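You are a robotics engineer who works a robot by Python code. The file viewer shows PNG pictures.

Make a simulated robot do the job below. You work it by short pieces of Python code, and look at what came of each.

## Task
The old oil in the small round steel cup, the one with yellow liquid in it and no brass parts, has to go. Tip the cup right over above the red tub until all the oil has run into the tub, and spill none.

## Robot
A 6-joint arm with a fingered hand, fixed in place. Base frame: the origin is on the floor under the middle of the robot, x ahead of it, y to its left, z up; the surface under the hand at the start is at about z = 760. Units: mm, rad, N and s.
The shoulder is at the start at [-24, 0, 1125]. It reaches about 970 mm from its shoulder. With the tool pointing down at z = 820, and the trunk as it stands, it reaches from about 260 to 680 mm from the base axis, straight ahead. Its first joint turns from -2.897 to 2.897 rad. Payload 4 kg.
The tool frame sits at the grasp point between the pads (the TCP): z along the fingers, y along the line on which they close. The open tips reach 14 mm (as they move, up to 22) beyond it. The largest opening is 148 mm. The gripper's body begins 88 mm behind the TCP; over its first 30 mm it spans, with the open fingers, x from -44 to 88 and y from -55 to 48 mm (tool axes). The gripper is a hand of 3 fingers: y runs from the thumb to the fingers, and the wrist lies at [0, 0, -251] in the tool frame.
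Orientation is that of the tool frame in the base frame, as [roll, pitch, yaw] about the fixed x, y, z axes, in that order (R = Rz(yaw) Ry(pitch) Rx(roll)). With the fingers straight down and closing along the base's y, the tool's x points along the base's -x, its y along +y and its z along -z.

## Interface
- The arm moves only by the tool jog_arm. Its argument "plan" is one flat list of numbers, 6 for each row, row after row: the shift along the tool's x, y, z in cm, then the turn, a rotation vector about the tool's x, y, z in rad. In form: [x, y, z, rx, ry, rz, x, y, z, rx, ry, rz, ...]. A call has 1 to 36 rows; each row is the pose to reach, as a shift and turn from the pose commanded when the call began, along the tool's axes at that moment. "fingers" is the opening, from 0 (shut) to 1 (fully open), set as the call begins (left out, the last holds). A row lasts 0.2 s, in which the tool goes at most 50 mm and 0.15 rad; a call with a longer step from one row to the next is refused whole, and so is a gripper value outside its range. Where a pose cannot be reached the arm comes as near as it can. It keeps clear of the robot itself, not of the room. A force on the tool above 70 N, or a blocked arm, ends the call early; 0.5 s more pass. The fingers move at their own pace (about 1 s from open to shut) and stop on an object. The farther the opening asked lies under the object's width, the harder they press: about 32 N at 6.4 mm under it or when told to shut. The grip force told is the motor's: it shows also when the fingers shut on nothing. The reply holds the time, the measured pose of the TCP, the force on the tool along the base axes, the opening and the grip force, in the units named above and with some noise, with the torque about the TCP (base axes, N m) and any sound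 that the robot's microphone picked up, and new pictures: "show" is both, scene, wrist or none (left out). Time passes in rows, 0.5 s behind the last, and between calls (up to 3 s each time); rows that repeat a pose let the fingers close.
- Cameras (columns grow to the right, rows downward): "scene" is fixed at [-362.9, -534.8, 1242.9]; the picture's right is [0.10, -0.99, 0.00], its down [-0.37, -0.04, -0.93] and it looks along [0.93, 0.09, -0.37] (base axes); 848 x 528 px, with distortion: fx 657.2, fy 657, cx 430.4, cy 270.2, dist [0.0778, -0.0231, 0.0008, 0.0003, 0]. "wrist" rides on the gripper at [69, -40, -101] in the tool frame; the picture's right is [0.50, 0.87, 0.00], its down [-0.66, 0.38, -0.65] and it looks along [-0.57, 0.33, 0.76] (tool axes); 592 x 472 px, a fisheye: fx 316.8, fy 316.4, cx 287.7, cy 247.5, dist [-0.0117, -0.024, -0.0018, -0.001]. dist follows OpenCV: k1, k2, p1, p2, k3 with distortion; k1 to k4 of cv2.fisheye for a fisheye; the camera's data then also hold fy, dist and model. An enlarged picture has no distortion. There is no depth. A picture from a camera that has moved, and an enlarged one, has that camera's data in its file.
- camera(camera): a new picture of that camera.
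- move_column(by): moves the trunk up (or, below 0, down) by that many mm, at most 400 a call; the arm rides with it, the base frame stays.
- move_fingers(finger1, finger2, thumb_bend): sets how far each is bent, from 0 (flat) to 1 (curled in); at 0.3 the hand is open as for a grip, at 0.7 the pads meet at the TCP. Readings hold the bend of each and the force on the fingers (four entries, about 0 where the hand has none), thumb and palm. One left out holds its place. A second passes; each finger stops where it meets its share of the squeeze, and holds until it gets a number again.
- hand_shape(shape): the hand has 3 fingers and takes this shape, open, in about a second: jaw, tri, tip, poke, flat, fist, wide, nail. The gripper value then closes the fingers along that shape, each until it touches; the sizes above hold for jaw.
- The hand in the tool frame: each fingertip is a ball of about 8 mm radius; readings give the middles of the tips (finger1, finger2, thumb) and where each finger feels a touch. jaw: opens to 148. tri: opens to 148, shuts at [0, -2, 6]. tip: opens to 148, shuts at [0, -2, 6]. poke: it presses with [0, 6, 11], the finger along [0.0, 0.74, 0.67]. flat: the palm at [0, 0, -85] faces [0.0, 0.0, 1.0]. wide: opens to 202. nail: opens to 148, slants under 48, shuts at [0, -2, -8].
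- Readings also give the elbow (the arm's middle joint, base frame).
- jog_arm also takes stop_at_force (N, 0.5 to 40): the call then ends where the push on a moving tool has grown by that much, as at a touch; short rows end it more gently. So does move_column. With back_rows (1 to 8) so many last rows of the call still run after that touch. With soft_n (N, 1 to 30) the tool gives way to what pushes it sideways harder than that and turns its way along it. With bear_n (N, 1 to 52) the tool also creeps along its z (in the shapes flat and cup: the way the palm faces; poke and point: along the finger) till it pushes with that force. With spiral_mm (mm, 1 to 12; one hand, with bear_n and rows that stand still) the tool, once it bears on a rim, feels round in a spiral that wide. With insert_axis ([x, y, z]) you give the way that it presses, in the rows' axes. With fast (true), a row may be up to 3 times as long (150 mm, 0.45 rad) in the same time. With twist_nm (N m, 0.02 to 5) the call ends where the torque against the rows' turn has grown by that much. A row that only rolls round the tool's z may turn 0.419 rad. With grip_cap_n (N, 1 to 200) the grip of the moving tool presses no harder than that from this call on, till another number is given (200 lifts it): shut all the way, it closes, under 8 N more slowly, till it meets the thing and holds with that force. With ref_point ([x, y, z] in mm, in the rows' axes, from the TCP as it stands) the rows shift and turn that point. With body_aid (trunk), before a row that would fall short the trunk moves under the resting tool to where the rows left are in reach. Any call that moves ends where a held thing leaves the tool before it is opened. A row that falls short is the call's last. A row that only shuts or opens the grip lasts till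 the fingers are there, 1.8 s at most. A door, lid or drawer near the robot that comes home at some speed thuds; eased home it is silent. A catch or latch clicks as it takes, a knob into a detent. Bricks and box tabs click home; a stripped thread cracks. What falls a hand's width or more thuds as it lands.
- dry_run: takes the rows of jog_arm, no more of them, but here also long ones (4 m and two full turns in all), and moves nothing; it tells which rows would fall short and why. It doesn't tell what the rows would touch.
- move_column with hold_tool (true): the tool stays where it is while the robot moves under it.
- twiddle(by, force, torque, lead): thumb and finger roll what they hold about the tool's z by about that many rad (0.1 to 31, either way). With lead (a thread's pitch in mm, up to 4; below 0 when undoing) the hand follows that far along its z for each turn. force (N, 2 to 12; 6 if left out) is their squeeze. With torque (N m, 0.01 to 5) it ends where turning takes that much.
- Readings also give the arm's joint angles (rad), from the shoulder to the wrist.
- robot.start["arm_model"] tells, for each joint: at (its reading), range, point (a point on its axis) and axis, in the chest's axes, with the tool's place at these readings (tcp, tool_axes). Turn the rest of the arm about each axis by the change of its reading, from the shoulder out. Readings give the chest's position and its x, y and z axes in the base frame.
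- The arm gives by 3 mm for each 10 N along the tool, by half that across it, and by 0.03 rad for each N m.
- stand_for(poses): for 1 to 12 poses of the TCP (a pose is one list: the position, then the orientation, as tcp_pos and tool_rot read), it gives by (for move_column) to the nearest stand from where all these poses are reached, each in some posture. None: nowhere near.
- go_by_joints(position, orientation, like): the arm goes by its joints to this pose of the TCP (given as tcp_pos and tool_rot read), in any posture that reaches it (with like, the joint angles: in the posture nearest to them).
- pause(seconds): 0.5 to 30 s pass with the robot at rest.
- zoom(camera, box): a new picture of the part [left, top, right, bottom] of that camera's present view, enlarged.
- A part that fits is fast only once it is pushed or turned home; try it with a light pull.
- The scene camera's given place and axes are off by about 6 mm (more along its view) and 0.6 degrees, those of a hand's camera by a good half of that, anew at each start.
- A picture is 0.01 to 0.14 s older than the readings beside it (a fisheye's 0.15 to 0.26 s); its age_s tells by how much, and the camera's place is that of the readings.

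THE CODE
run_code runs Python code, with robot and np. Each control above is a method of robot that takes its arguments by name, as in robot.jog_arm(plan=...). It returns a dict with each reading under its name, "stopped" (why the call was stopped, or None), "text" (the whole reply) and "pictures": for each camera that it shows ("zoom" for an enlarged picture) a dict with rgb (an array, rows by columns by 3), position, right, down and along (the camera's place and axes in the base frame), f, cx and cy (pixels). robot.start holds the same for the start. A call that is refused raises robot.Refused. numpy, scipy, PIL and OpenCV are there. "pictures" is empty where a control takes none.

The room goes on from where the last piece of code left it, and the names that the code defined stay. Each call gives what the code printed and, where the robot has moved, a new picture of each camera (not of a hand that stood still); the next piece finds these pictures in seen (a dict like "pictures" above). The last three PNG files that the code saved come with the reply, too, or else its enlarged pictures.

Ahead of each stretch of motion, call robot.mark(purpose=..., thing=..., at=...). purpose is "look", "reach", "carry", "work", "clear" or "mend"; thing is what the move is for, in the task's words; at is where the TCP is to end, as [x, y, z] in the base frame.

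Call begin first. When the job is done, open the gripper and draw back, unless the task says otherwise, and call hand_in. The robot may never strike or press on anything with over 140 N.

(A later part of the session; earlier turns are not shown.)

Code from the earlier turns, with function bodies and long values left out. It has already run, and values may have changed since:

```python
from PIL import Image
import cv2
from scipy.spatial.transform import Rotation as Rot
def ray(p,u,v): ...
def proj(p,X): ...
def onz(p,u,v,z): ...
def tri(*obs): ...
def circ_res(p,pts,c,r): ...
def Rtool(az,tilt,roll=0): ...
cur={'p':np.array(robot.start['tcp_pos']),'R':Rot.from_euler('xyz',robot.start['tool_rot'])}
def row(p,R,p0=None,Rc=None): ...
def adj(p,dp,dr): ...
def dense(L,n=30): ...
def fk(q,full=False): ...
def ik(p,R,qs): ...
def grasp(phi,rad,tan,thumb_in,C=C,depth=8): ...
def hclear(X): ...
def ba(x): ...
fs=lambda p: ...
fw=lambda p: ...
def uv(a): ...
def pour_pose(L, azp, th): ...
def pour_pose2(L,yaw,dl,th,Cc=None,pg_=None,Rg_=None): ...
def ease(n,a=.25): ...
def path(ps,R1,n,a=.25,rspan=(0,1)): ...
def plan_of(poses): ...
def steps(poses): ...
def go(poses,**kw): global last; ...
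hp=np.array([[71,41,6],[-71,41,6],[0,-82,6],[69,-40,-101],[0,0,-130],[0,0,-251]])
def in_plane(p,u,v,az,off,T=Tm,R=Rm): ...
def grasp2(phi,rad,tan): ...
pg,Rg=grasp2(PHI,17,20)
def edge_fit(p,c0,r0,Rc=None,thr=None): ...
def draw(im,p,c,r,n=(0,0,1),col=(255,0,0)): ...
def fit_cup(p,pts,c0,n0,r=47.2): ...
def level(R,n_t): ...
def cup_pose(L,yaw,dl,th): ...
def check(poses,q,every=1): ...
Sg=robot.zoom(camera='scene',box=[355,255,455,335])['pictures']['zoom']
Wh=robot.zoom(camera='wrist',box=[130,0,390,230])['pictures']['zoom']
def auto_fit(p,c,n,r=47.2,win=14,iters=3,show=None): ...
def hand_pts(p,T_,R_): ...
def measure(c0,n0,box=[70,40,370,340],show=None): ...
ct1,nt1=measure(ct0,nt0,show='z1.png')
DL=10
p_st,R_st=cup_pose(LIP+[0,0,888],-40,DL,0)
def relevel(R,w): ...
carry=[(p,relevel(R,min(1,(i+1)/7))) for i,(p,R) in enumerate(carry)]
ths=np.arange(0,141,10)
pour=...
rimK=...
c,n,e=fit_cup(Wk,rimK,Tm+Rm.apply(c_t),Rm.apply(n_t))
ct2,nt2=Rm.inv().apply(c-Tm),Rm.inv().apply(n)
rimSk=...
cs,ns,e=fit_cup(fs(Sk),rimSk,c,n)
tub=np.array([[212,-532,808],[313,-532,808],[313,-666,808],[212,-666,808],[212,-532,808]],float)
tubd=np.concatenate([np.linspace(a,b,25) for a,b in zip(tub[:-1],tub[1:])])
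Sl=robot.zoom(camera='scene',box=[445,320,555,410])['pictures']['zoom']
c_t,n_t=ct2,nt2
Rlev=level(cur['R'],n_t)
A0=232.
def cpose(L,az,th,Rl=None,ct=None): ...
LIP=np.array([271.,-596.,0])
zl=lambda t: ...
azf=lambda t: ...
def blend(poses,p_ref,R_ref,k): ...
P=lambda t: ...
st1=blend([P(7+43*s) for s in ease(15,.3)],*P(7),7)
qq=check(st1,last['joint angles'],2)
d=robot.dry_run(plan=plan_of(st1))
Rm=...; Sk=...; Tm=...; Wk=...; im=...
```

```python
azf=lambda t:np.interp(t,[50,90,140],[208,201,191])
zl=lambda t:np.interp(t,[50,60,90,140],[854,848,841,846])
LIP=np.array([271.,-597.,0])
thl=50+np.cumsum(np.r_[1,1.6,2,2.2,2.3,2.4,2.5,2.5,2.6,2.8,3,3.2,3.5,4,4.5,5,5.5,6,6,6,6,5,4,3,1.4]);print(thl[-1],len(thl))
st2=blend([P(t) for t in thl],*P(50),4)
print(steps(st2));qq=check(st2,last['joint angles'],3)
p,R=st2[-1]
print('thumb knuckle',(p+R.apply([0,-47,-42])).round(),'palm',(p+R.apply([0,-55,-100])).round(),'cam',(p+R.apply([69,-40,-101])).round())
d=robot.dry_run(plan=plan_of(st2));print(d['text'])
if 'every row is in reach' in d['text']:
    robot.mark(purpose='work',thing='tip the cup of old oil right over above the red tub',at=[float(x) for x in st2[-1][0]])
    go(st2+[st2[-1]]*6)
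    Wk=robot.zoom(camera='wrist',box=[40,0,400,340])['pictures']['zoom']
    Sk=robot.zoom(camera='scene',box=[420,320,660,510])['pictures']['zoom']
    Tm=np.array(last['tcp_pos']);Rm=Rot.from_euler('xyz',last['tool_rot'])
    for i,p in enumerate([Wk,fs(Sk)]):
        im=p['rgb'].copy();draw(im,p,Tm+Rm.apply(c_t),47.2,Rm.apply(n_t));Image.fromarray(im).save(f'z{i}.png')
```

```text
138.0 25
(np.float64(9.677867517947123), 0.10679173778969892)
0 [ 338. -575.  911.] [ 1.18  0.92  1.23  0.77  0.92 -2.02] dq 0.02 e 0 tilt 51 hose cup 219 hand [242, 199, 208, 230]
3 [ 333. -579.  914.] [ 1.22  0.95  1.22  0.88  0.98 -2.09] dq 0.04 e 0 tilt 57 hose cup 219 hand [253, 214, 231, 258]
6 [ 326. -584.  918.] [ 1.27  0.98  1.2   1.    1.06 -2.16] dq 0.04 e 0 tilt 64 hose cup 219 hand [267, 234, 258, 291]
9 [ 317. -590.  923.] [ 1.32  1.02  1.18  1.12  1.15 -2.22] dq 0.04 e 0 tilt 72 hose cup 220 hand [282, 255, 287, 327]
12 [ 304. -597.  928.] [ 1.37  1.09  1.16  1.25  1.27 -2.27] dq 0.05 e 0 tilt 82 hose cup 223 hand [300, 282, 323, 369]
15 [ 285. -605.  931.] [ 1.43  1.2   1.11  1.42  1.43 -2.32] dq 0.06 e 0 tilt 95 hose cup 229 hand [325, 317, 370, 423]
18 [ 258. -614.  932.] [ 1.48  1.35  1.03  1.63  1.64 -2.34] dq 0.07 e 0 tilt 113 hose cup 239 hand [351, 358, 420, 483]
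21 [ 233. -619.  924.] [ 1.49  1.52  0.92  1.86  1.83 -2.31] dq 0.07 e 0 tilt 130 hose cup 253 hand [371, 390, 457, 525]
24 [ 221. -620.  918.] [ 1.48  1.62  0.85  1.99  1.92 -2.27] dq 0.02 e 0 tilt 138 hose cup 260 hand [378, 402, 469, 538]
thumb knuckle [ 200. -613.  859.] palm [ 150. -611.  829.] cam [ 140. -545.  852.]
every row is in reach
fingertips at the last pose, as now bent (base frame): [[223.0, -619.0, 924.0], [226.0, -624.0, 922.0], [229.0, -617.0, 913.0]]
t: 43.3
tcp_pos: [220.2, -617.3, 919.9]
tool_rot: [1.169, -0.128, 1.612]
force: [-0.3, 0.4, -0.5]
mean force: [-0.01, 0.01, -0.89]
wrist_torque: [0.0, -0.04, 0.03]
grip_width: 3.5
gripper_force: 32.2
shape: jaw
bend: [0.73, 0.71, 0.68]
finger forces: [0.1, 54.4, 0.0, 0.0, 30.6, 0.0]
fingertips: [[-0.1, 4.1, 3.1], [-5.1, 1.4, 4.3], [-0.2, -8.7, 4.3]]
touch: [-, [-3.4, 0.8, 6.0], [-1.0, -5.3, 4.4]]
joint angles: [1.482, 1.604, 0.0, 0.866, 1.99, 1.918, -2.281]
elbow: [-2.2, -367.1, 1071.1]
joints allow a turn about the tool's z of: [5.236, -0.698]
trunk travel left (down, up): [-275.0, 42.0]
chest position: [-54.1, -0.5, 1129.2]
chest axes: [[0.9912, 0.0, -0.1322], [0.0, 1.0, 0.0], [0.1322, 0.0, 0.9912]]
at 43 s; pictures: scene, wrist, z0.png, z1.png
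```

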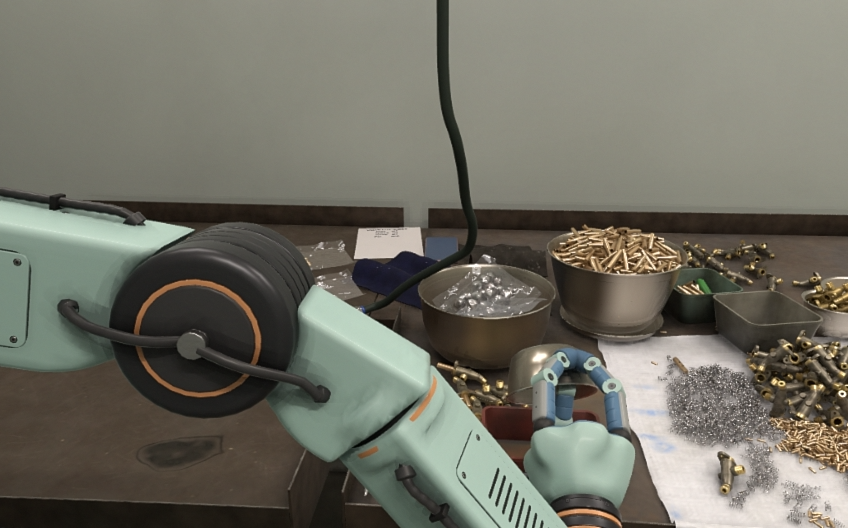

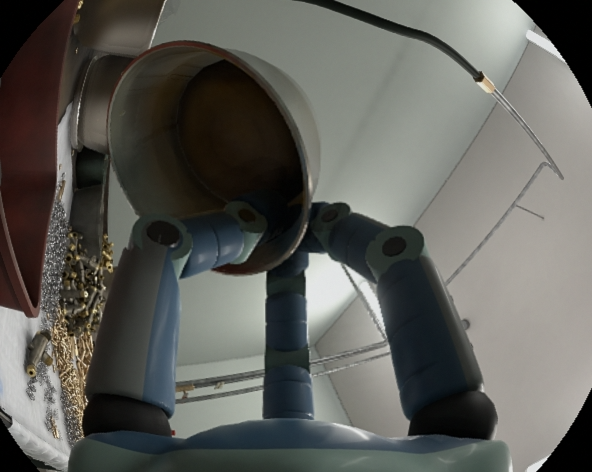

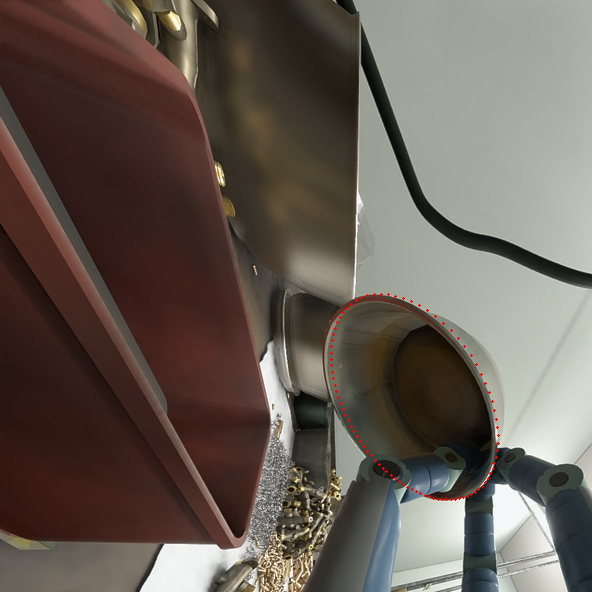

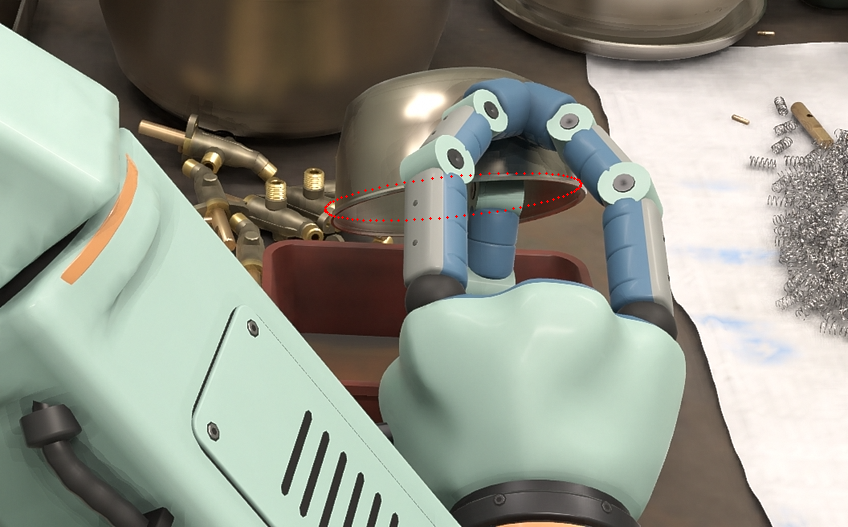

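```python
robot.mark(purpose='work',thing='let the old oil drain into the red tub',at=[float(x) for x in cur['p']])
r=robot.pause(seconds=4);print(r['mean force'],r['t'])
Wk=robot.zoom(camera='wrist',box=[85,25,335,285])['pictures']['zoom']
Wl=robot.zoom(camera='wrist',box=[20,60,180,220])['pictures']['zoom']
g=lambda a:(255*(a/255.)**.55).astype(np.uint8)
Image.fromarray(g(Wk['rgb'])).save('z0.png');Image.fromarray(g(Wl['rgb'])).save('z1.png')
```

```text
[-0.02, -0.01, -0.71] 47.3
at 47 s; pictures: scene, wrist, z0.png, z1.png
```

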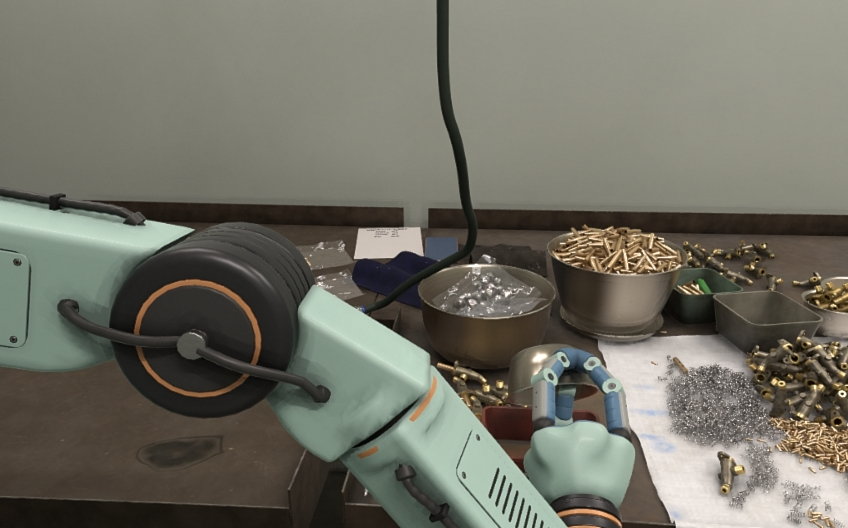

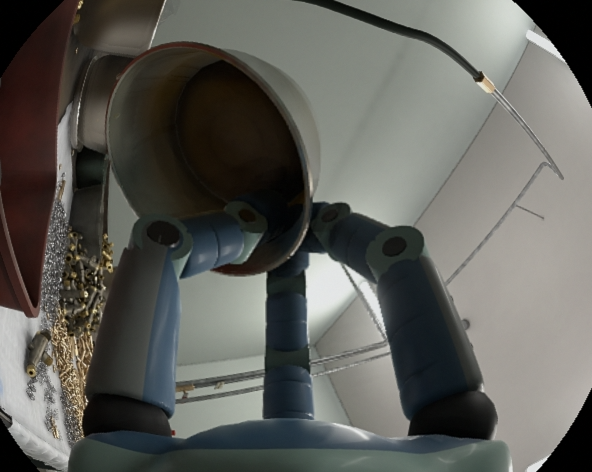

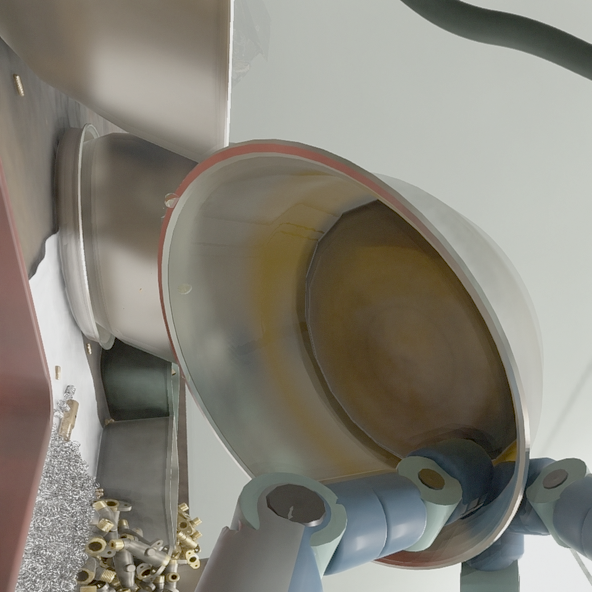

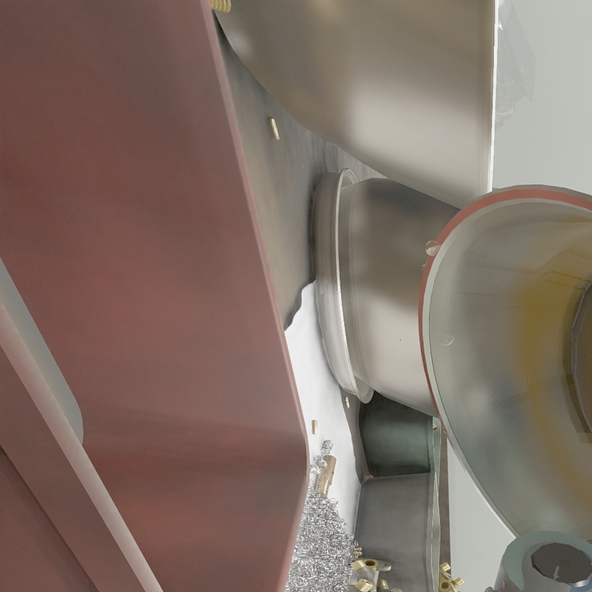

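```python
r=robot.pause(seconds=4);print(r['mean force'],r['t'])
Wk2=robot.zoom(camera='wrist',box=[85,25,335,285])['pictures']['zoom']
Image.fromarray(np.concatenate([g(Wk['rgb']),g(Wk2['rgb'])],1)).save('z0.png')
```

```text
[-0.07, -0.01, -0.6] 51.3
at 51 s; pictures: scene, wrist, z0.png
```

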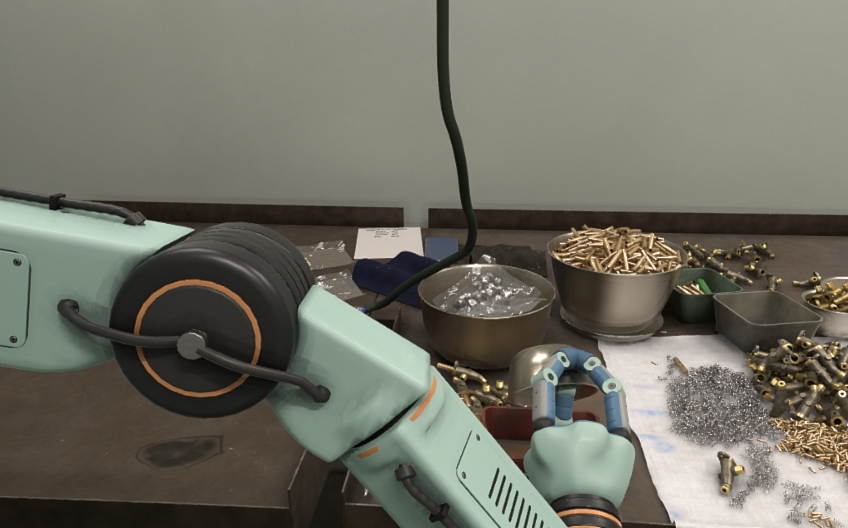

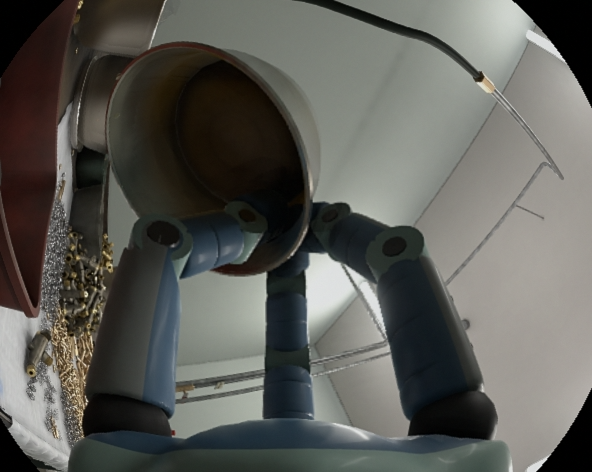

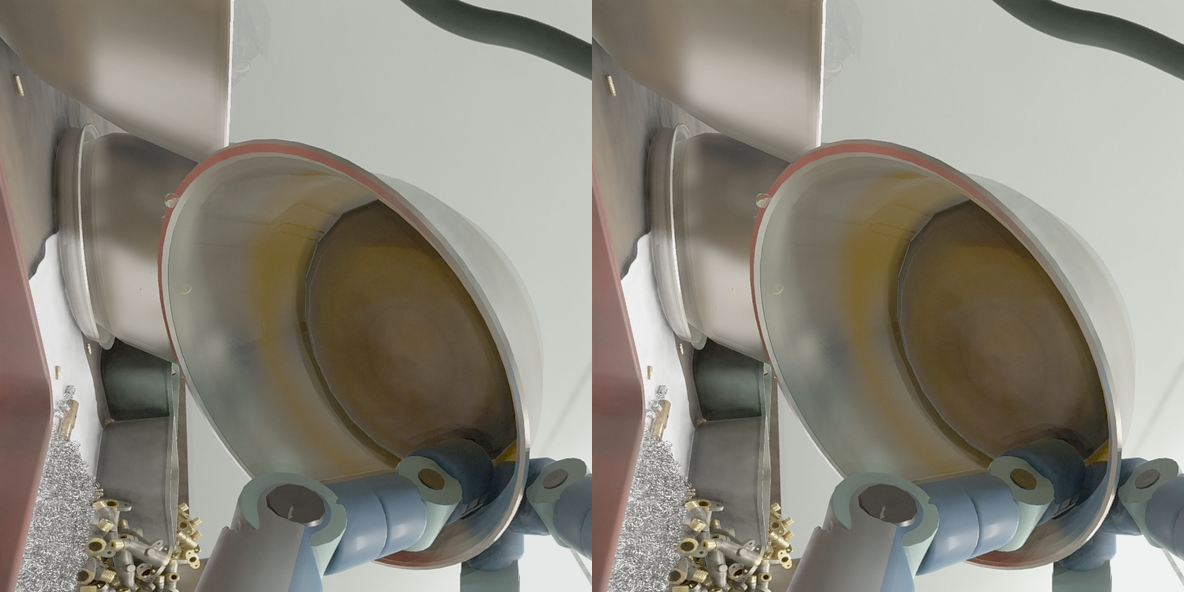

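```python
print('cloth edge',[onz(Wh,*u,759)[:2].round() for u in [(213,159),(240,215),(262,263)]])
print('cloth edge scene',[onz(fs(Sg),*u,755.5)[:2].round() for u in [(100,200),(245,247),(370,290),(450,318),(530,345)]])
print('filler front edge',[onz(fs(Sg),*u,755.5)[:2].round() for u in [(190,421),(358,425)]])
azf=lambda t:np.interp(t,[0,10,50,90,140],[236,232,208,201,191])
zl=lambda t:np.interp(t,[0,10,40,60,90,140],[900,892,868,854,845,846])
back=blend([P(138*(1-s)) for s in ease(24,.22)],*P(138),4)
print(steps(back));qq=check(back,last['joint angles'],3)
d=robot.dry_run(plan=plan_of(back));print(d['text'])
if 'every row is in reach' in d['text']:
    robot.mark(purpose='work',thing='turn the emptied cup upright above the red tub',at=[float(x) for x in back[-1][0]])
    go(back)
    Wk=robot.zoom(camera='wrist',box=[70,30,370,330])['pictures']['zoom']
    Sk=robot.zoom(camera='scene',box=[420,310,680,520])['pictures']['zoom']
    Tm=np.array(last['tcp_pos']);Rm=Rot.from_euler('xyz',last['tool_rot'])
    for i,p in enumerate([Wk,fs(Sk)]):
        im=p['rgb'].copy();draw(im,p,Tm+Rm.apply(c_t),47.2,Rm.apply(n_t));Image.fromarray(im).save(f'z{i}.png')
```

```text
cloth edge [array([ 683., -431.]), array([ 690., -421.]), array([ 698., -411.])]
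cloth edge scene [array([ 779., -283.]), array([ 749., -330.]), array([ 722., -370.]), array([ 706., -394.]), array([ 690., -418.])]
filler front edge [array([ 636., -335.]), array([ 638., -379.])]
(np.float64(11.045522762081228), 0.13928660294567144)
0 [ 222. -620.  919.] [ 1.48  1.6   0.86  1.97  1.91 -2.28] dq 0.02 e 0 tilt 137 hose cup 259 hand [377, 401, 468, 537]
3 [ 242. -617.  929.] [ 1.49  1.45  0.97  1.77  1.77 -2.33] dq 0.08 e 0 tilt 123 hose cup 247 hand [364, 379, 445, 512]
6 [ 273. -609.  935.] [ 1.46  1.26  1.08  1.51  1.53 -2.33] dq 0.08 e 0 tilt 103 hose cup 232 hand [337, 336, 393, 452]
9 [ 303. -597.  932.] [ 1.38  1.09  1.15  1.26  1.28 -2.27] dq 0.09 e 0 tilt 83 hose cup 221 hand [301, 283, 325, 372]
12 [ 328. -583.  923.] [ 1.26  0.96  1.21  0.96  1.04 -2.14] dq 0.11 e 0 tilt 62 hose cup 217 hand [261, 227, 249, 282]
15 [ 343. -565.  912.] [ 1.11  0.88  1.24  0.57  0.87 -1.95] dq 0.14 e 0 tilt 42 hose cup 218 hand [227, 174, 173, 187]
18 [ 342. -542.  898.] [ 0.97  0.81  1.38  0.13  0.68 -1.79] dq 0.16 e 0 tilt 21 hose cup 221 hand [213, 140, 117, 107]
21 [ 333. -532.  885.] [ 0.87  0.76  1.55 -0.43  0.5  -1.42] dq 0.18 e 0 tilt 4 hose cup 222 hand [215, 139, 112, 94]
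23 [ 331. -531.  882.] [ 0.84  0.76  1.58 -0.6   0.48 -1.28] dq 0.05 e 0 tilt 0 hose cup 223 hand [216, 142, 116, 101]
every row is in reach
fingertips at the last pose, as now bent (base frame): [[333.0, -528.0, 879.0], [336.0, -533.0, 879.0], [326.0, -538.0, 883.0]]
t: 56.6
tcp_pos: [330.6, -529.8, 882.6]
tool_rot: [-2.713, 0.198, 2.577]
force: [0.1, 0.5, -0.9]
wrist_torque: [0.03, -0.03, -0.01]
grip_width: 3.1
gripper_force: 31.9
shape: jaw
bend: [0.73, 0.71, 0.68]
finger forces: [0.0, 54.3, 0.0, 0.1, 27.9, 0.0]
fingertips: [[-0.1, 4.1, 3.1], [-5.1, 1.4, 4.3], [-0.8, -7.8, 2.5]]
touch: [-, [-3.1, 0.7, 5.7], [-3.4, -4.8, 4.2]]
joint angles: [0.843, 0.759, 0.0, 1.585, -0.6, 0.483, -1.283]
elbow: [195.5, -211.7, 1343.5]
joints allow a turn about the tool's z of: [4.189, -1.745]
trunk travel left (down, up): [-275.0, 42.0]
chest position: [-54.0, -0.6, 1129.2]
chest axes: [[0.9912, 0.0, -0.1323], [0.0, 1.0, 0.0001], [0.1323, -0.0001, 0.9912]]
at 57 s; pictures: scene, wrist, z0.png, z1.png
```

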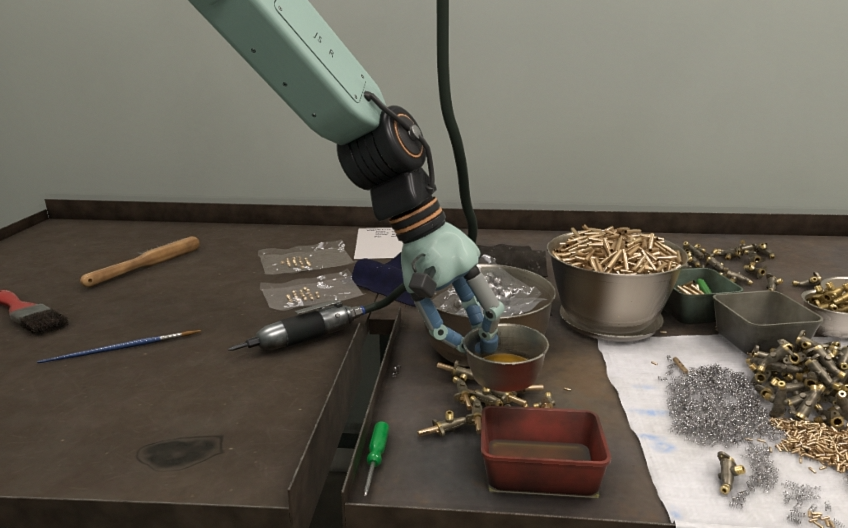

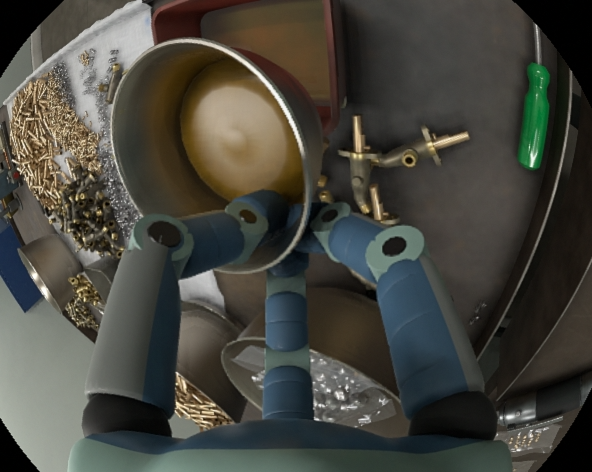

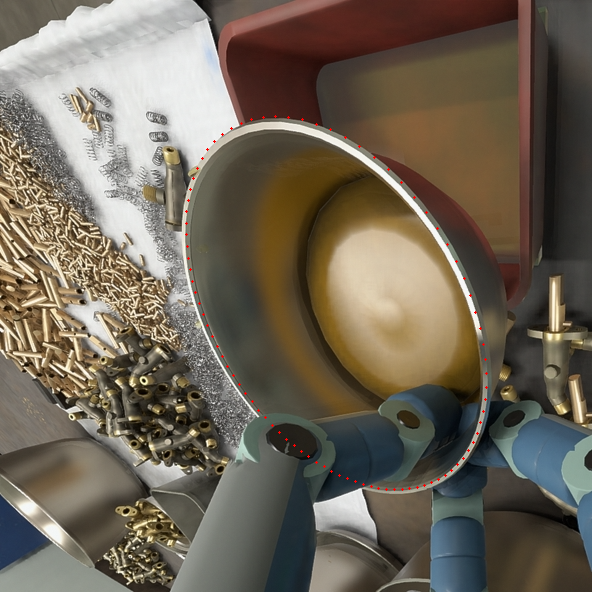

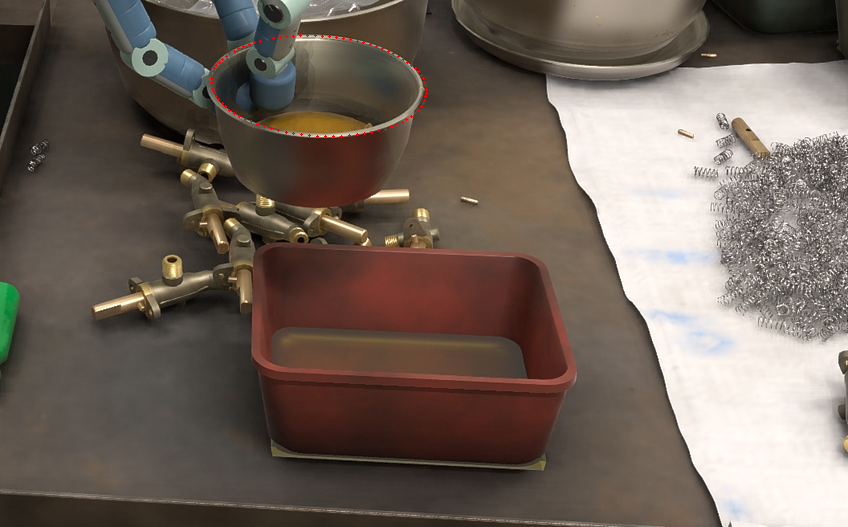

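```python
Sm=robot.zoom(camera='scene',box=[470,440,620,520])['pictures']['zoom']
Sn=robot.zoom(camera='scene',box=[565,470,625,510])['pictures']['zoom']
Wm=robot.zoom(camera='wrist',box=[250,0,400,150])['pictures']['zoom']
for i,p in enumerate([Sm,Sn,Wm]): Image.fromarray(p['rgb']).save(f'z{i}.png')
ct3,nt3=None,None
c,n,k,e=auto_fit(Wk,Tm+Rm.apply(c_t),Rm.apply(n_t),win=7,iters=4);print(c,n,k,e,Rm.inv().apply(c-Tm),Rm.inv().apply(n))
```

```text
[ 297.77745765 -557.57531489  901.83734847] [-0.00221159  0.02212772  0.99975271] 97 0.03017530762611642 [  8.83136544 -46.2068825   -2.40706751] [-0.1832197 -0.3925647 -0.9012899]
at 57 s; pictures: z0.png, z1.png, z2.png
```

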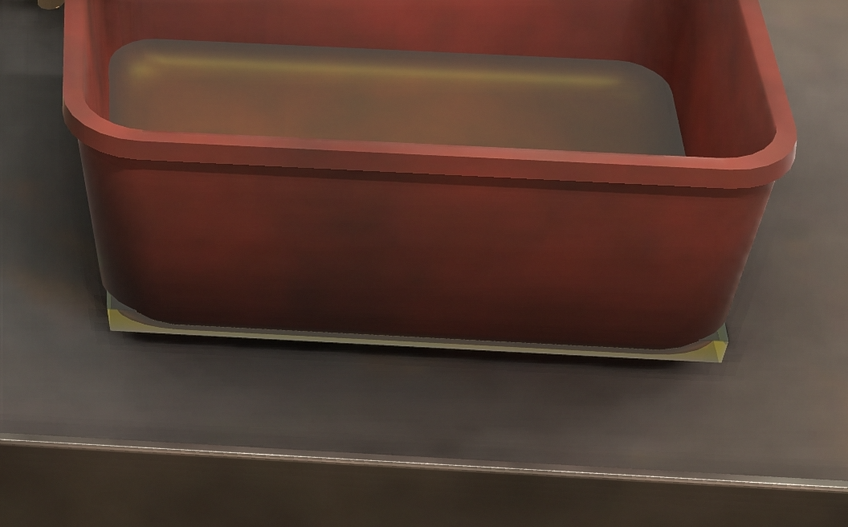

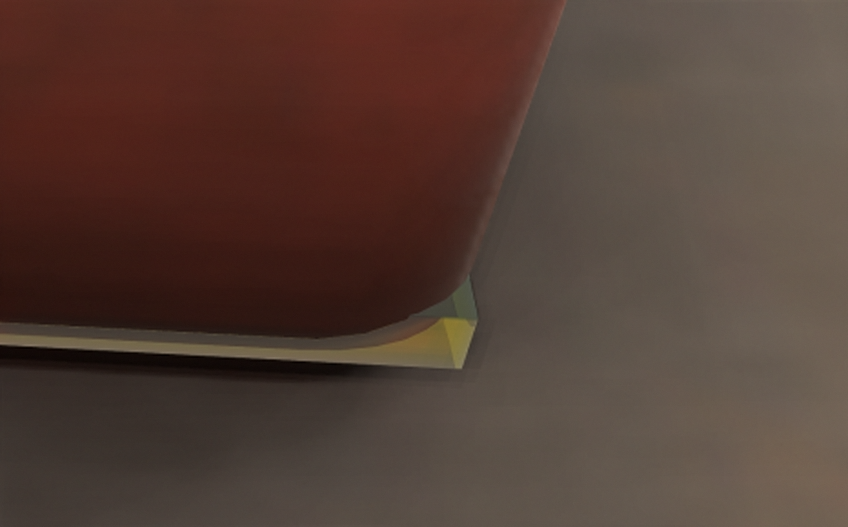

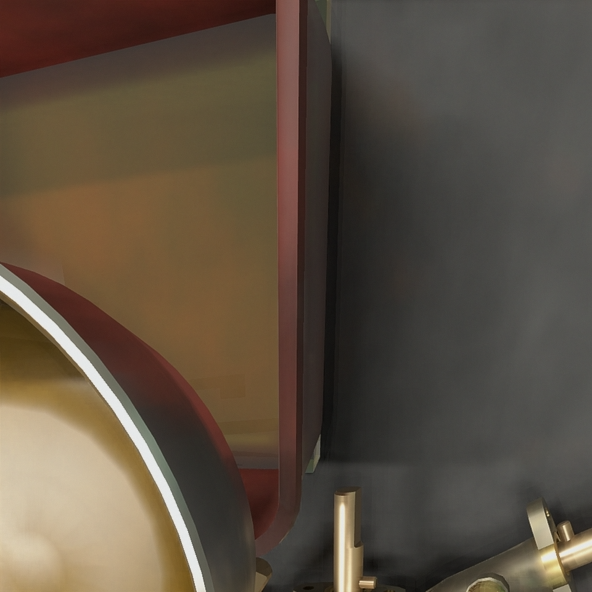

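```python
c_t,n_t=Rm.inv().apply(c-Tm),Rm.inv().apply(n)
def align(R,n_t,nw):
    n=R.apply(n_t);nw=np.array(nw)/np.linalg.norm(nw);ax=np.cross(n,nw);return Rot.from_rotvec(ax/np.linalg.norm(ax)*np.arccos(n@nw))*R
Cp=np.array([707.,-375.,805.])
for yaw in [0,8,16,24]:
    Rp=align(Rot.from_euler('z',np.radians(yaw))*Rg,n_t,[-0.05,0.04,1]);pp=Cp-Rp.apply(c_t)
    q,e=ik(pp,Rp,[.37,1.3,0,.55,-.19,.7,-1.8]);print(yaw,pp.round(1),q.round(2),round(e,1))
    print('   ',[(nm,round((pp+Rp.apply(k))[2]),round(hclear(pp+Rp.apply(k)))) for nm,k in [('cam',[69,-40,-101]),('f1kn',[44,26,-44]),('f1dist',[32,19,-15]),('f1tip',[16,9,6]),('f2tip',[-16,9,6])]])
```

```text
0 [ 718.1 -333.7  785.2] [ 0.32  1.51  0.    0.21 -0.37  0.94 -1.72] 5.3
    [('cam', 875, 79), ('f1kn', 802, 56), ('f1dist', 783, 58), ('f1tip', 772, 77), ('f2tip', 780, 107)]
8 [ 712.2 -332.7  784.8] [ 0.33  1.36  0.    0.53 -0.37  0.74 -1.82] 0.0
    [('cam', 875, 71), ('f1kn', 802, 45), ('f1dist', 783, 49), ('f1tip', 772, 70), ('f2tip', 779, 100)]
16 [ 706.2 -332.6  784.5] [ 0.35  1.28  0.    0.71 -0.33  0.59 -1.97] 0.0
    [('cam', 875, 63), ('f1kn', 802, 35), ('f1dist', 782, 40), ('f1tip', 772, 64), ('f2tip', 779, 93)]
24 [ 700.2 -333.3  784.3] [ 0.38  1.23  0.    0.82 -0.24  0.49 -2.18] 0.0
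    [('cam', 876, 56), ('f1kn', 802, 27), ('f1dist', 782, 33), ('f1tip', 772, 58), ('f2tip', 778, 86)]
at 57 s; pictures: none, as the robot has not moved
```

```python
Rp=align(Rot.from_euler('z',np.radians(8))*Rg,n_t,[-0.04,0.03,1]);pp=Cp-Rp.apply(c_t)
p_ab=pp+[0,0,20.]
ret=path([(330,-415,918),(430,-305,942),(580,-290,935),(698,-326,875),p_ab],Rp,27,a=.22,rspan=(0,.85))
print(steps(ret));qq=check(ret,last['joint angles'],3)
d=robot.dry_run(plan=plan_of(ret));print(d['text'])
if 'every row is in reach' in d['text']:
    robot.mark(purpose='carry',thing='emptied steel cup, back to its place',at=[float(x) for x in pp])
    go(ret)
    ct4,nt4=measure(c_t,n_t,box=[70,30,370,330],show='z0.png')
    Sk=robot.zoom(camera='scene',box=[320,220,450,325])['pictures']['zoom'];Image.fromarray(Sk['rgb']).save('z1.png')
```

```text
(np.float64(30.678159919537457), 0.039773917625237624)
0 [ 330. -527.  883.] [ 0.84  0.75  1.6  -0.61  0.48 -1.27] dq 0.01 e 0 tilt 1 hose cup 220 hand [217, 142, 118, 104]
3 [ 324. -478.  899.] [ 0.8   0.63  1.79 -0.72  0.4  -1.18] dq 0.08 e 0 tilt 1 hose cup 208 hand [225, 156, 144, 148]
6 [ 335. -402.  921.] [ 0.69  0.48  1.99 -0.85  0.36 -1.05] dq 0.05 e 0 tilt 2 hose cup 195 hand [237, 188, 192, 214]
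9 [ 385. -335.  937.] [ 0.52  0.43  2.02 -0.86  0.41 -1.01] dq 0.06 e 0 tilt 2 hose cup 181 hand [237, 219, 236, 264]
12 [ 458. -294.  943.] [ 0.39  0.47  1.88 -0.77  0.47 -1.11] dq 0.06 e 0 tilt 2 hose cup 177 hand [230, 246, 268, 296]
15 [ 541. -285.  940.] [ 0.33  0.6   1.63 -0.64  0.54 -1.31] dq 0.1 e 0 tilt 2 hose cup 127 hand [216, 262, 285, 309]
18 [ 628. -302.  924.] [ 0.33  0.81  1.26 -0.49  0.62 -1.59] dq 0.14 e 0 tilt 3 hose cup 91 hand [201, 234, 293, 315]
21 [ 695. -325.  881.] [ 0.34  1.08  0.84 -0.36  0.72 -1.82] dq 0.14 e 0 tilt 3 hose cup 93 hand [146, 196, 254, 315]
24 [ 711. -332.  820.] [ 0.34  1.28  0.6  -0.35  0.76 -1.84] dq 0.05 e 0 tilt 3 hose cup 86 hand [98, 153, 207, 267]
26 [ 712. -333.  805.] [ 0.34  1.32  0.54 -0.35  0.77 -1.85] dq 0.01 e 0 tilt 3 hose cup 87 hand [86, 140, 195, 255]
every row is in reach
fingertips at the last pose, as now bent (base frame): [[713.0, -329.0, 802.0], [718.0, -331.0, 802.0], [714.0, -340.0, 806.0]]
t: 62.5
tcp_pos: [712.0, -332.7, 807.3]
tool_rot: [-2.695, 0.216, -2.94]
force: [0.0, 0.4, -0.7]
wrist_torque: [0.04, -0.01, 0.03]
grip_width: 3.0
gripper_force: 32.2
shape: jaw
bend: [0.73, 0.71, 0.68]
finger forces: [0.1, 53.5, 0.1, 0.1, 29.9, 0.0]
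fingertips: [[-1.6, 4.3, 3.1], [-5.8, 0.9, 4.9], [-0.8, -7.8, 2.5]]
touch: [-, [-3.5, -0.8, 5.8], [-0.8, -5.4, 4.0]]
joint angles: [0.337, 1.328, 0.0, 0.529, -0.339, 0.778, -1.85]
elbow: [330.4, -123.2, 1131.3]
joints allow a turn about the tool's z of: [4.712, -1.047]
trunk travel left (down, up): [-275.0, 42.0]
chest position: [-54.1, -0.5, 1129.2]
chest axes: [[0.9912, 0.0, -0.1323], [0.0, 1.0, 0.0], [0.1323, 0.0, 0.9912]]
cup [ 705.3 -376.1  824.3] [-0.056 -0.009  0.998] in tool [ 11.3 -45.8  -0.1] [-0.158 -0.424 -0.892] depth of TCP under rim 17.8 101 0.02
at 63 s; pictures: scene, wrist, z0.png, z1.png
```

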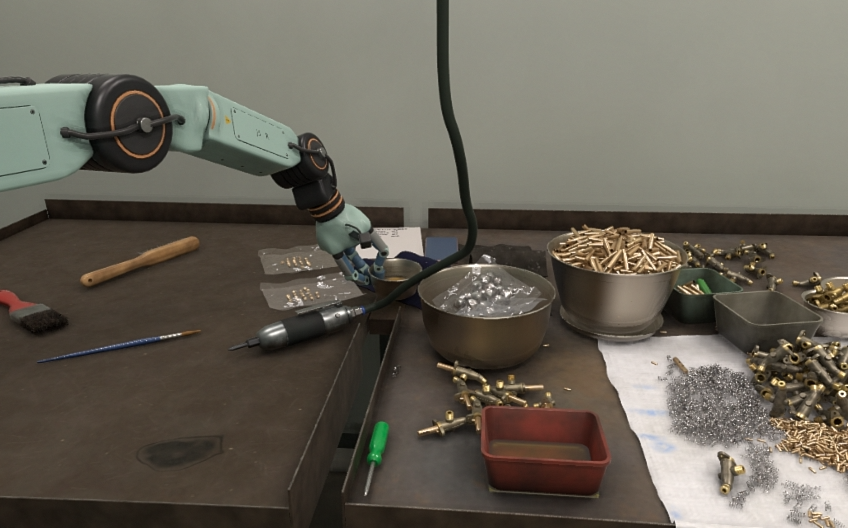

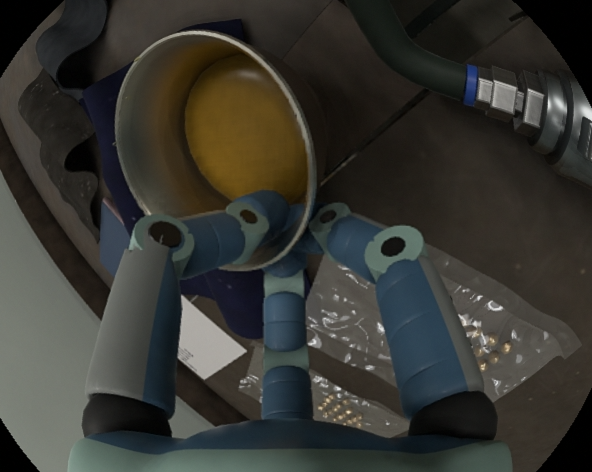

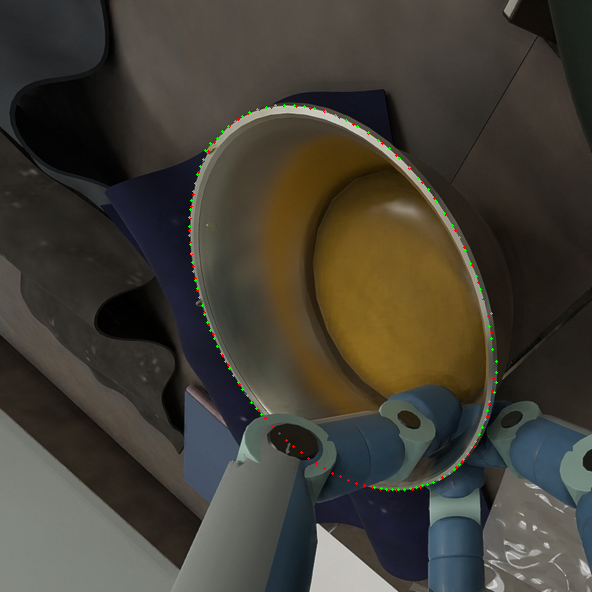

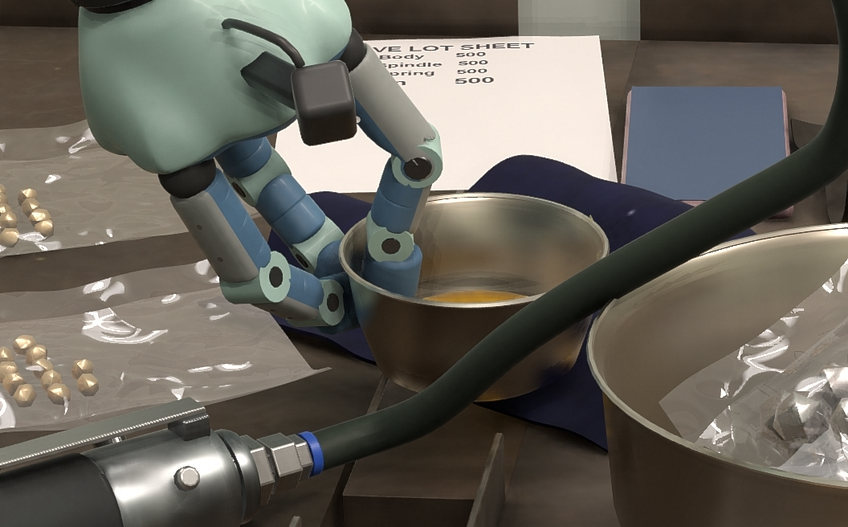

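```python
p_dn=cur['p']+np.array([0,0,-21.])
robot.mark(purpose='carry',thing='emptied steel cup, set down in its place',at=[float(x) for x in p_dn])
poses=path([p_dn],cur['R'],7,a=.45);go(poses+[poses[-1]]*2,stop_at_force=4)
ct5,nt5=measure(ct4,nt4,box=[70,30,370,330],show='z0.png')
```

```text
t: 64.6
tcp_pos: [713.3, -331.6, 785.9]
tool_rot: [-2.693, 0.216, -2.938]
force: [-0.1, 0.3, 1.0]
mean force: [0.11, -0.08, 1.31]
wrist_torque: [-0.03, 0.0, 0.02]
grip_width: 3.0
gripper_force: 32.0
shape: jaw
bend: [0.73, 0.71, 0.68]
finger forces: [0.1, 54.9, 0.0, 0.0, 32.6, 0.1]
fingertips: [[-1.6, 4.3, 3.1], [-5.5, 0.9, 4.4], [-0.8, -7.8, 2.5]]
touch: [-, [-2.8, 0.4, 5.4], [-1.1, -4.9, 4.0]]
joint angles: [0.333, 1.393, 0.0, 0.456, -0.34, 0.787, -1.85]
elbow: [334.3, -122.4, 1105.2]
joints allow a turn about the tool's z of: [4.712, -1.047]
trunk travel left (down, up): [-275.0, 42.0]
chest position: [-54.3, -0.4, 1129.2]
chest axes: [[0.9912, 0.0, -0.1321], [0.0, 1.0, -0.0001], [0.1321, 0.0001, 0.9912]]
cup [ 706.8 -372.3  806.2] [-0.048  0.049  0.998] in tool [  9.9 -44.7  -4. ] [-0.178 -0.374 -0.91 ] depth of TCP under rim 18.6 103 0.02
at 66 s; pictures: scene, wrist, z0.png
```

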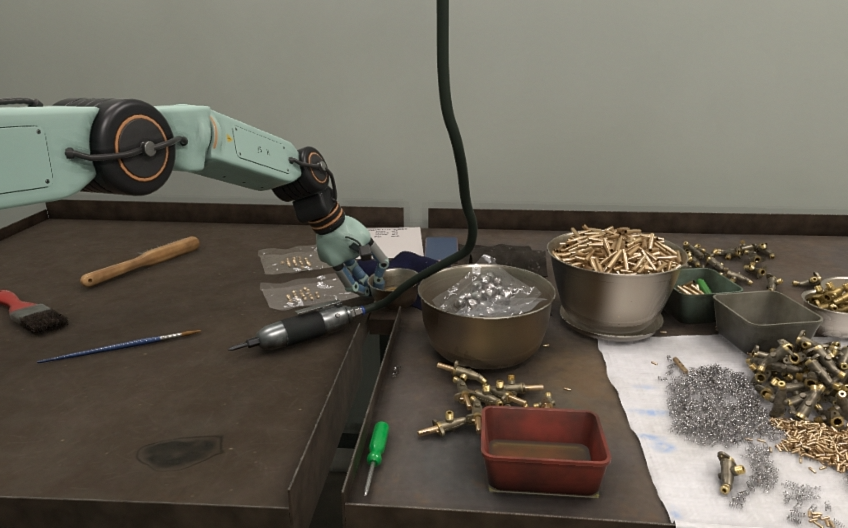

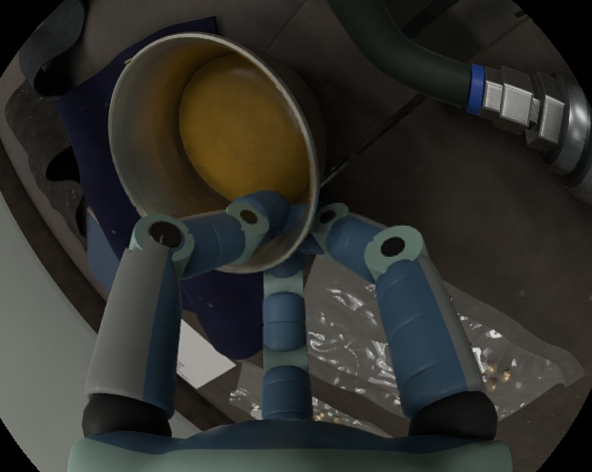

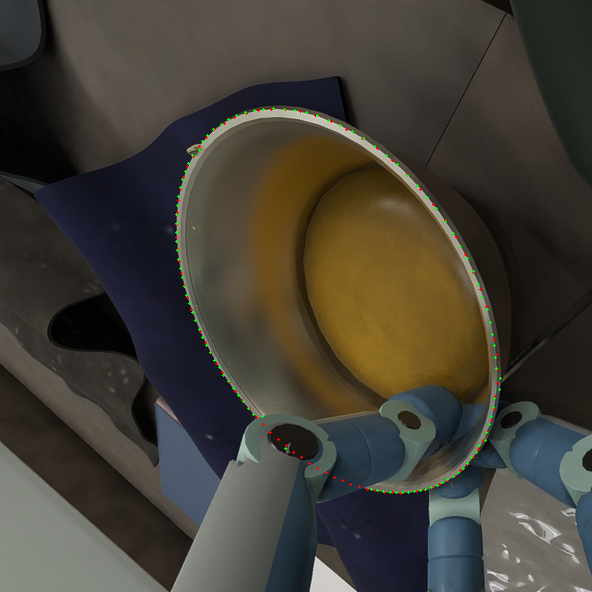

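```python
zt=cur['R'].as_matrix()[:,2]
p1=cur['p']-zt*45+np.array([0,0,45.]);p2=np.array([560.,-240,1000])
robot.mark(purpose='clear',thing='emptied steel cup',at=[float(x) for x in p2])
go([(cur['p'],cur['R'])]*3+path([p1],cur['R'],7,a=.35),fingers=0.21)
if last['stopped'] is None:
    poses=path([(665,-280,935),p2],Rg,10,a=.3)
    print([round(min(hclear(p+R.apply(h)) for h in hp)) for p,R in poses])
    go(poses,fingers=1.0)
Wz=robot.zoom(camera='wrist',box=[120,60,330,260])['pictures']['zoom']
Sz=robot.zoom(camera='scene',box=[330,220,490,340])['pictures']['zoom']
Sz2=robot.zoom(camera='scene',box=[400,350,660,528])['pictures']['zoom']
```

```text
t: 70.0
tcp_pos: [701.2, -313.6, 869.2]
tool_rot: [-2.695, 0.216, -2.94]
force: [-0.5, 0.3, -0.9]
wrist_torque: [-0.02, 0.01, -0.01]
grip_width: 31.0
gripper_force: 0.0
shape: jaw
bend: [0.61, 0.61, 0.61]
finger forces: [0.0, 0.0, 0.0, 0.0, 0.1, 0.0]
fingertips: [[21.2, 11.8, 5.8], [-20.7, 12.8, 6.6], [-0.2, -23.3, 6.0]]
joint angles: [0.319, 1.105, 0.0, 0.812, -0.374, 0.728, -1.798]
elbow: [322.0, -109.9, 1215.8]
joints allow a turn about the tool's z of: [4.712, -1.222]
trunk travel left (down, up): [-275.0, 42.0]
chest position: [-54.2, -0.5, 1129.2]
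chest axes: [[0.9912, 0.0, -0.1322], [0.0, 1.0, 0.0], [0.1322, 0.0, 0.9912]]
[61, 76, 96, 117, 137, 156, 169, 179, 187, 191]
t: 72.5
tcp_pos: [561.4, -241.4, 1000.6]
tool_rot: [-2.826, 0.332, -3.105]
force: [-0.5, 0.0, -1.1]
wrist_torque: [-0.02, -0.03, 0.02]
grip_width: 147.5
gripper_force: 0.1
shape: jaw
bend: [0.3, 0.3, 0.3]
finger forces: [0.2, 0.0, 0.0, 0.0, 0.0, 0.0]
fingertips: [[70.4, 41.3, 6.0], [-70.5, 42.1, 5.4], [-0.3, -82.3, 5.8]]
joint angles: [0.326, 0.464, 0.0, 1.667, -0.309, 0.49, -1.625]
elbow: [205.6, -66.4, 1414.9]
joints allow a turn about the tool's z of: [4.538, -1.396]
trunk travel left (down, up): [-275.0, 42.0]
chest position: [-54.1, -0.5, 1129.2]
chest axes: [[0.9912, 0.0, -0.1323], [0.0, 1.0, 0.0], [0.1323, 0.0, 0.9912]]
at 72 s; pictures: scene, wrist, 148_zoom.png, 149_zoom.png, 150_zoom.png
```

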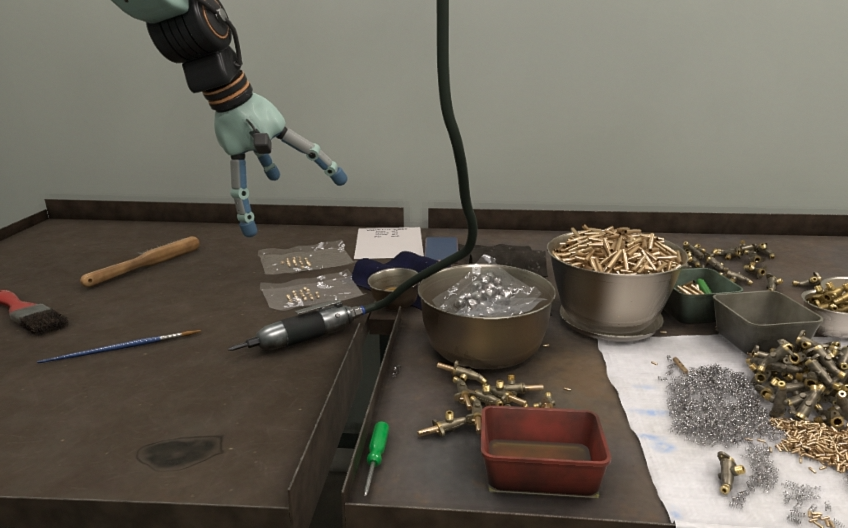

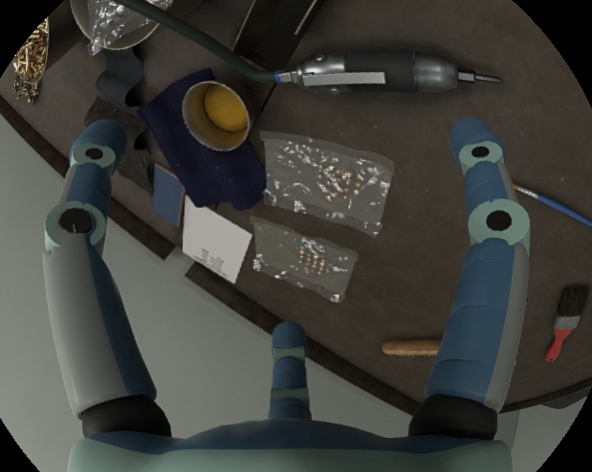

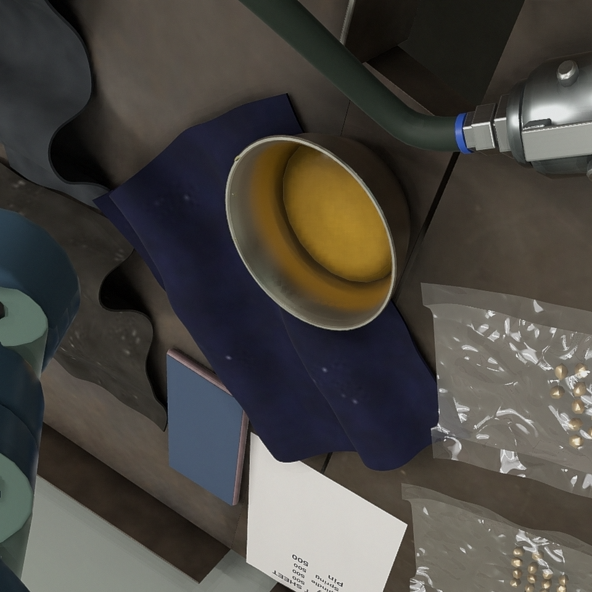

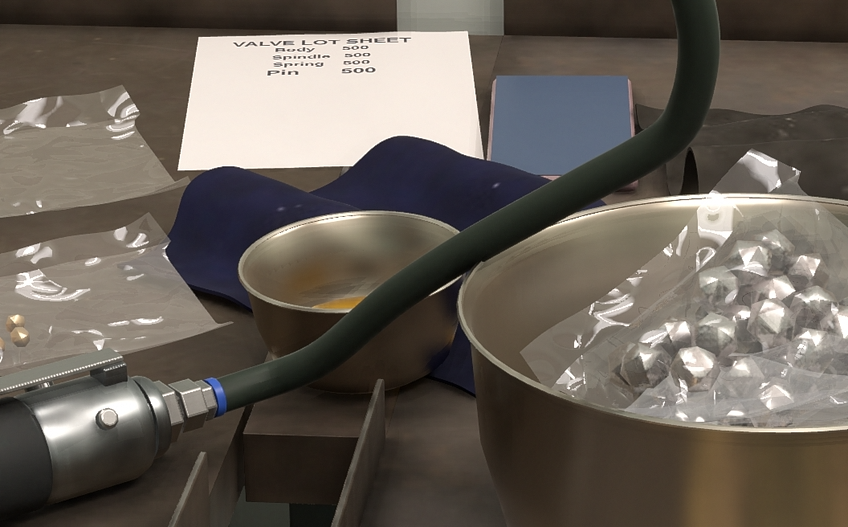

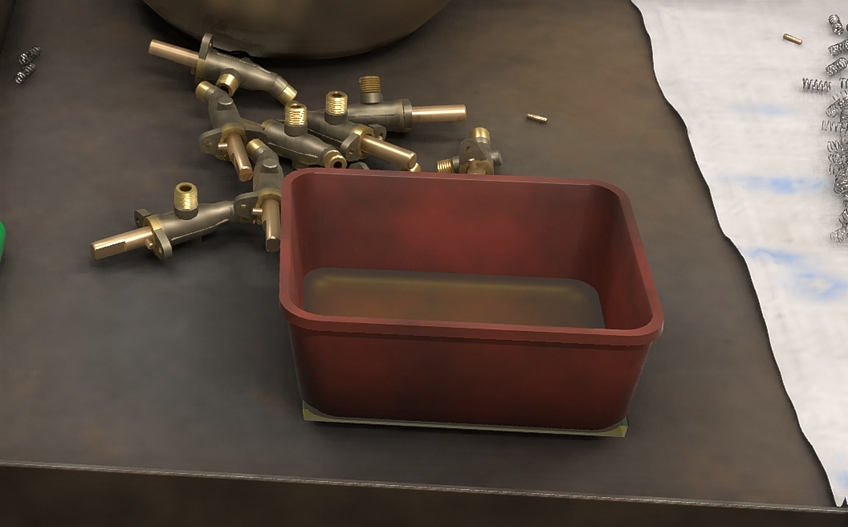

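Request:
hand_in()

```text
Handed in.
```

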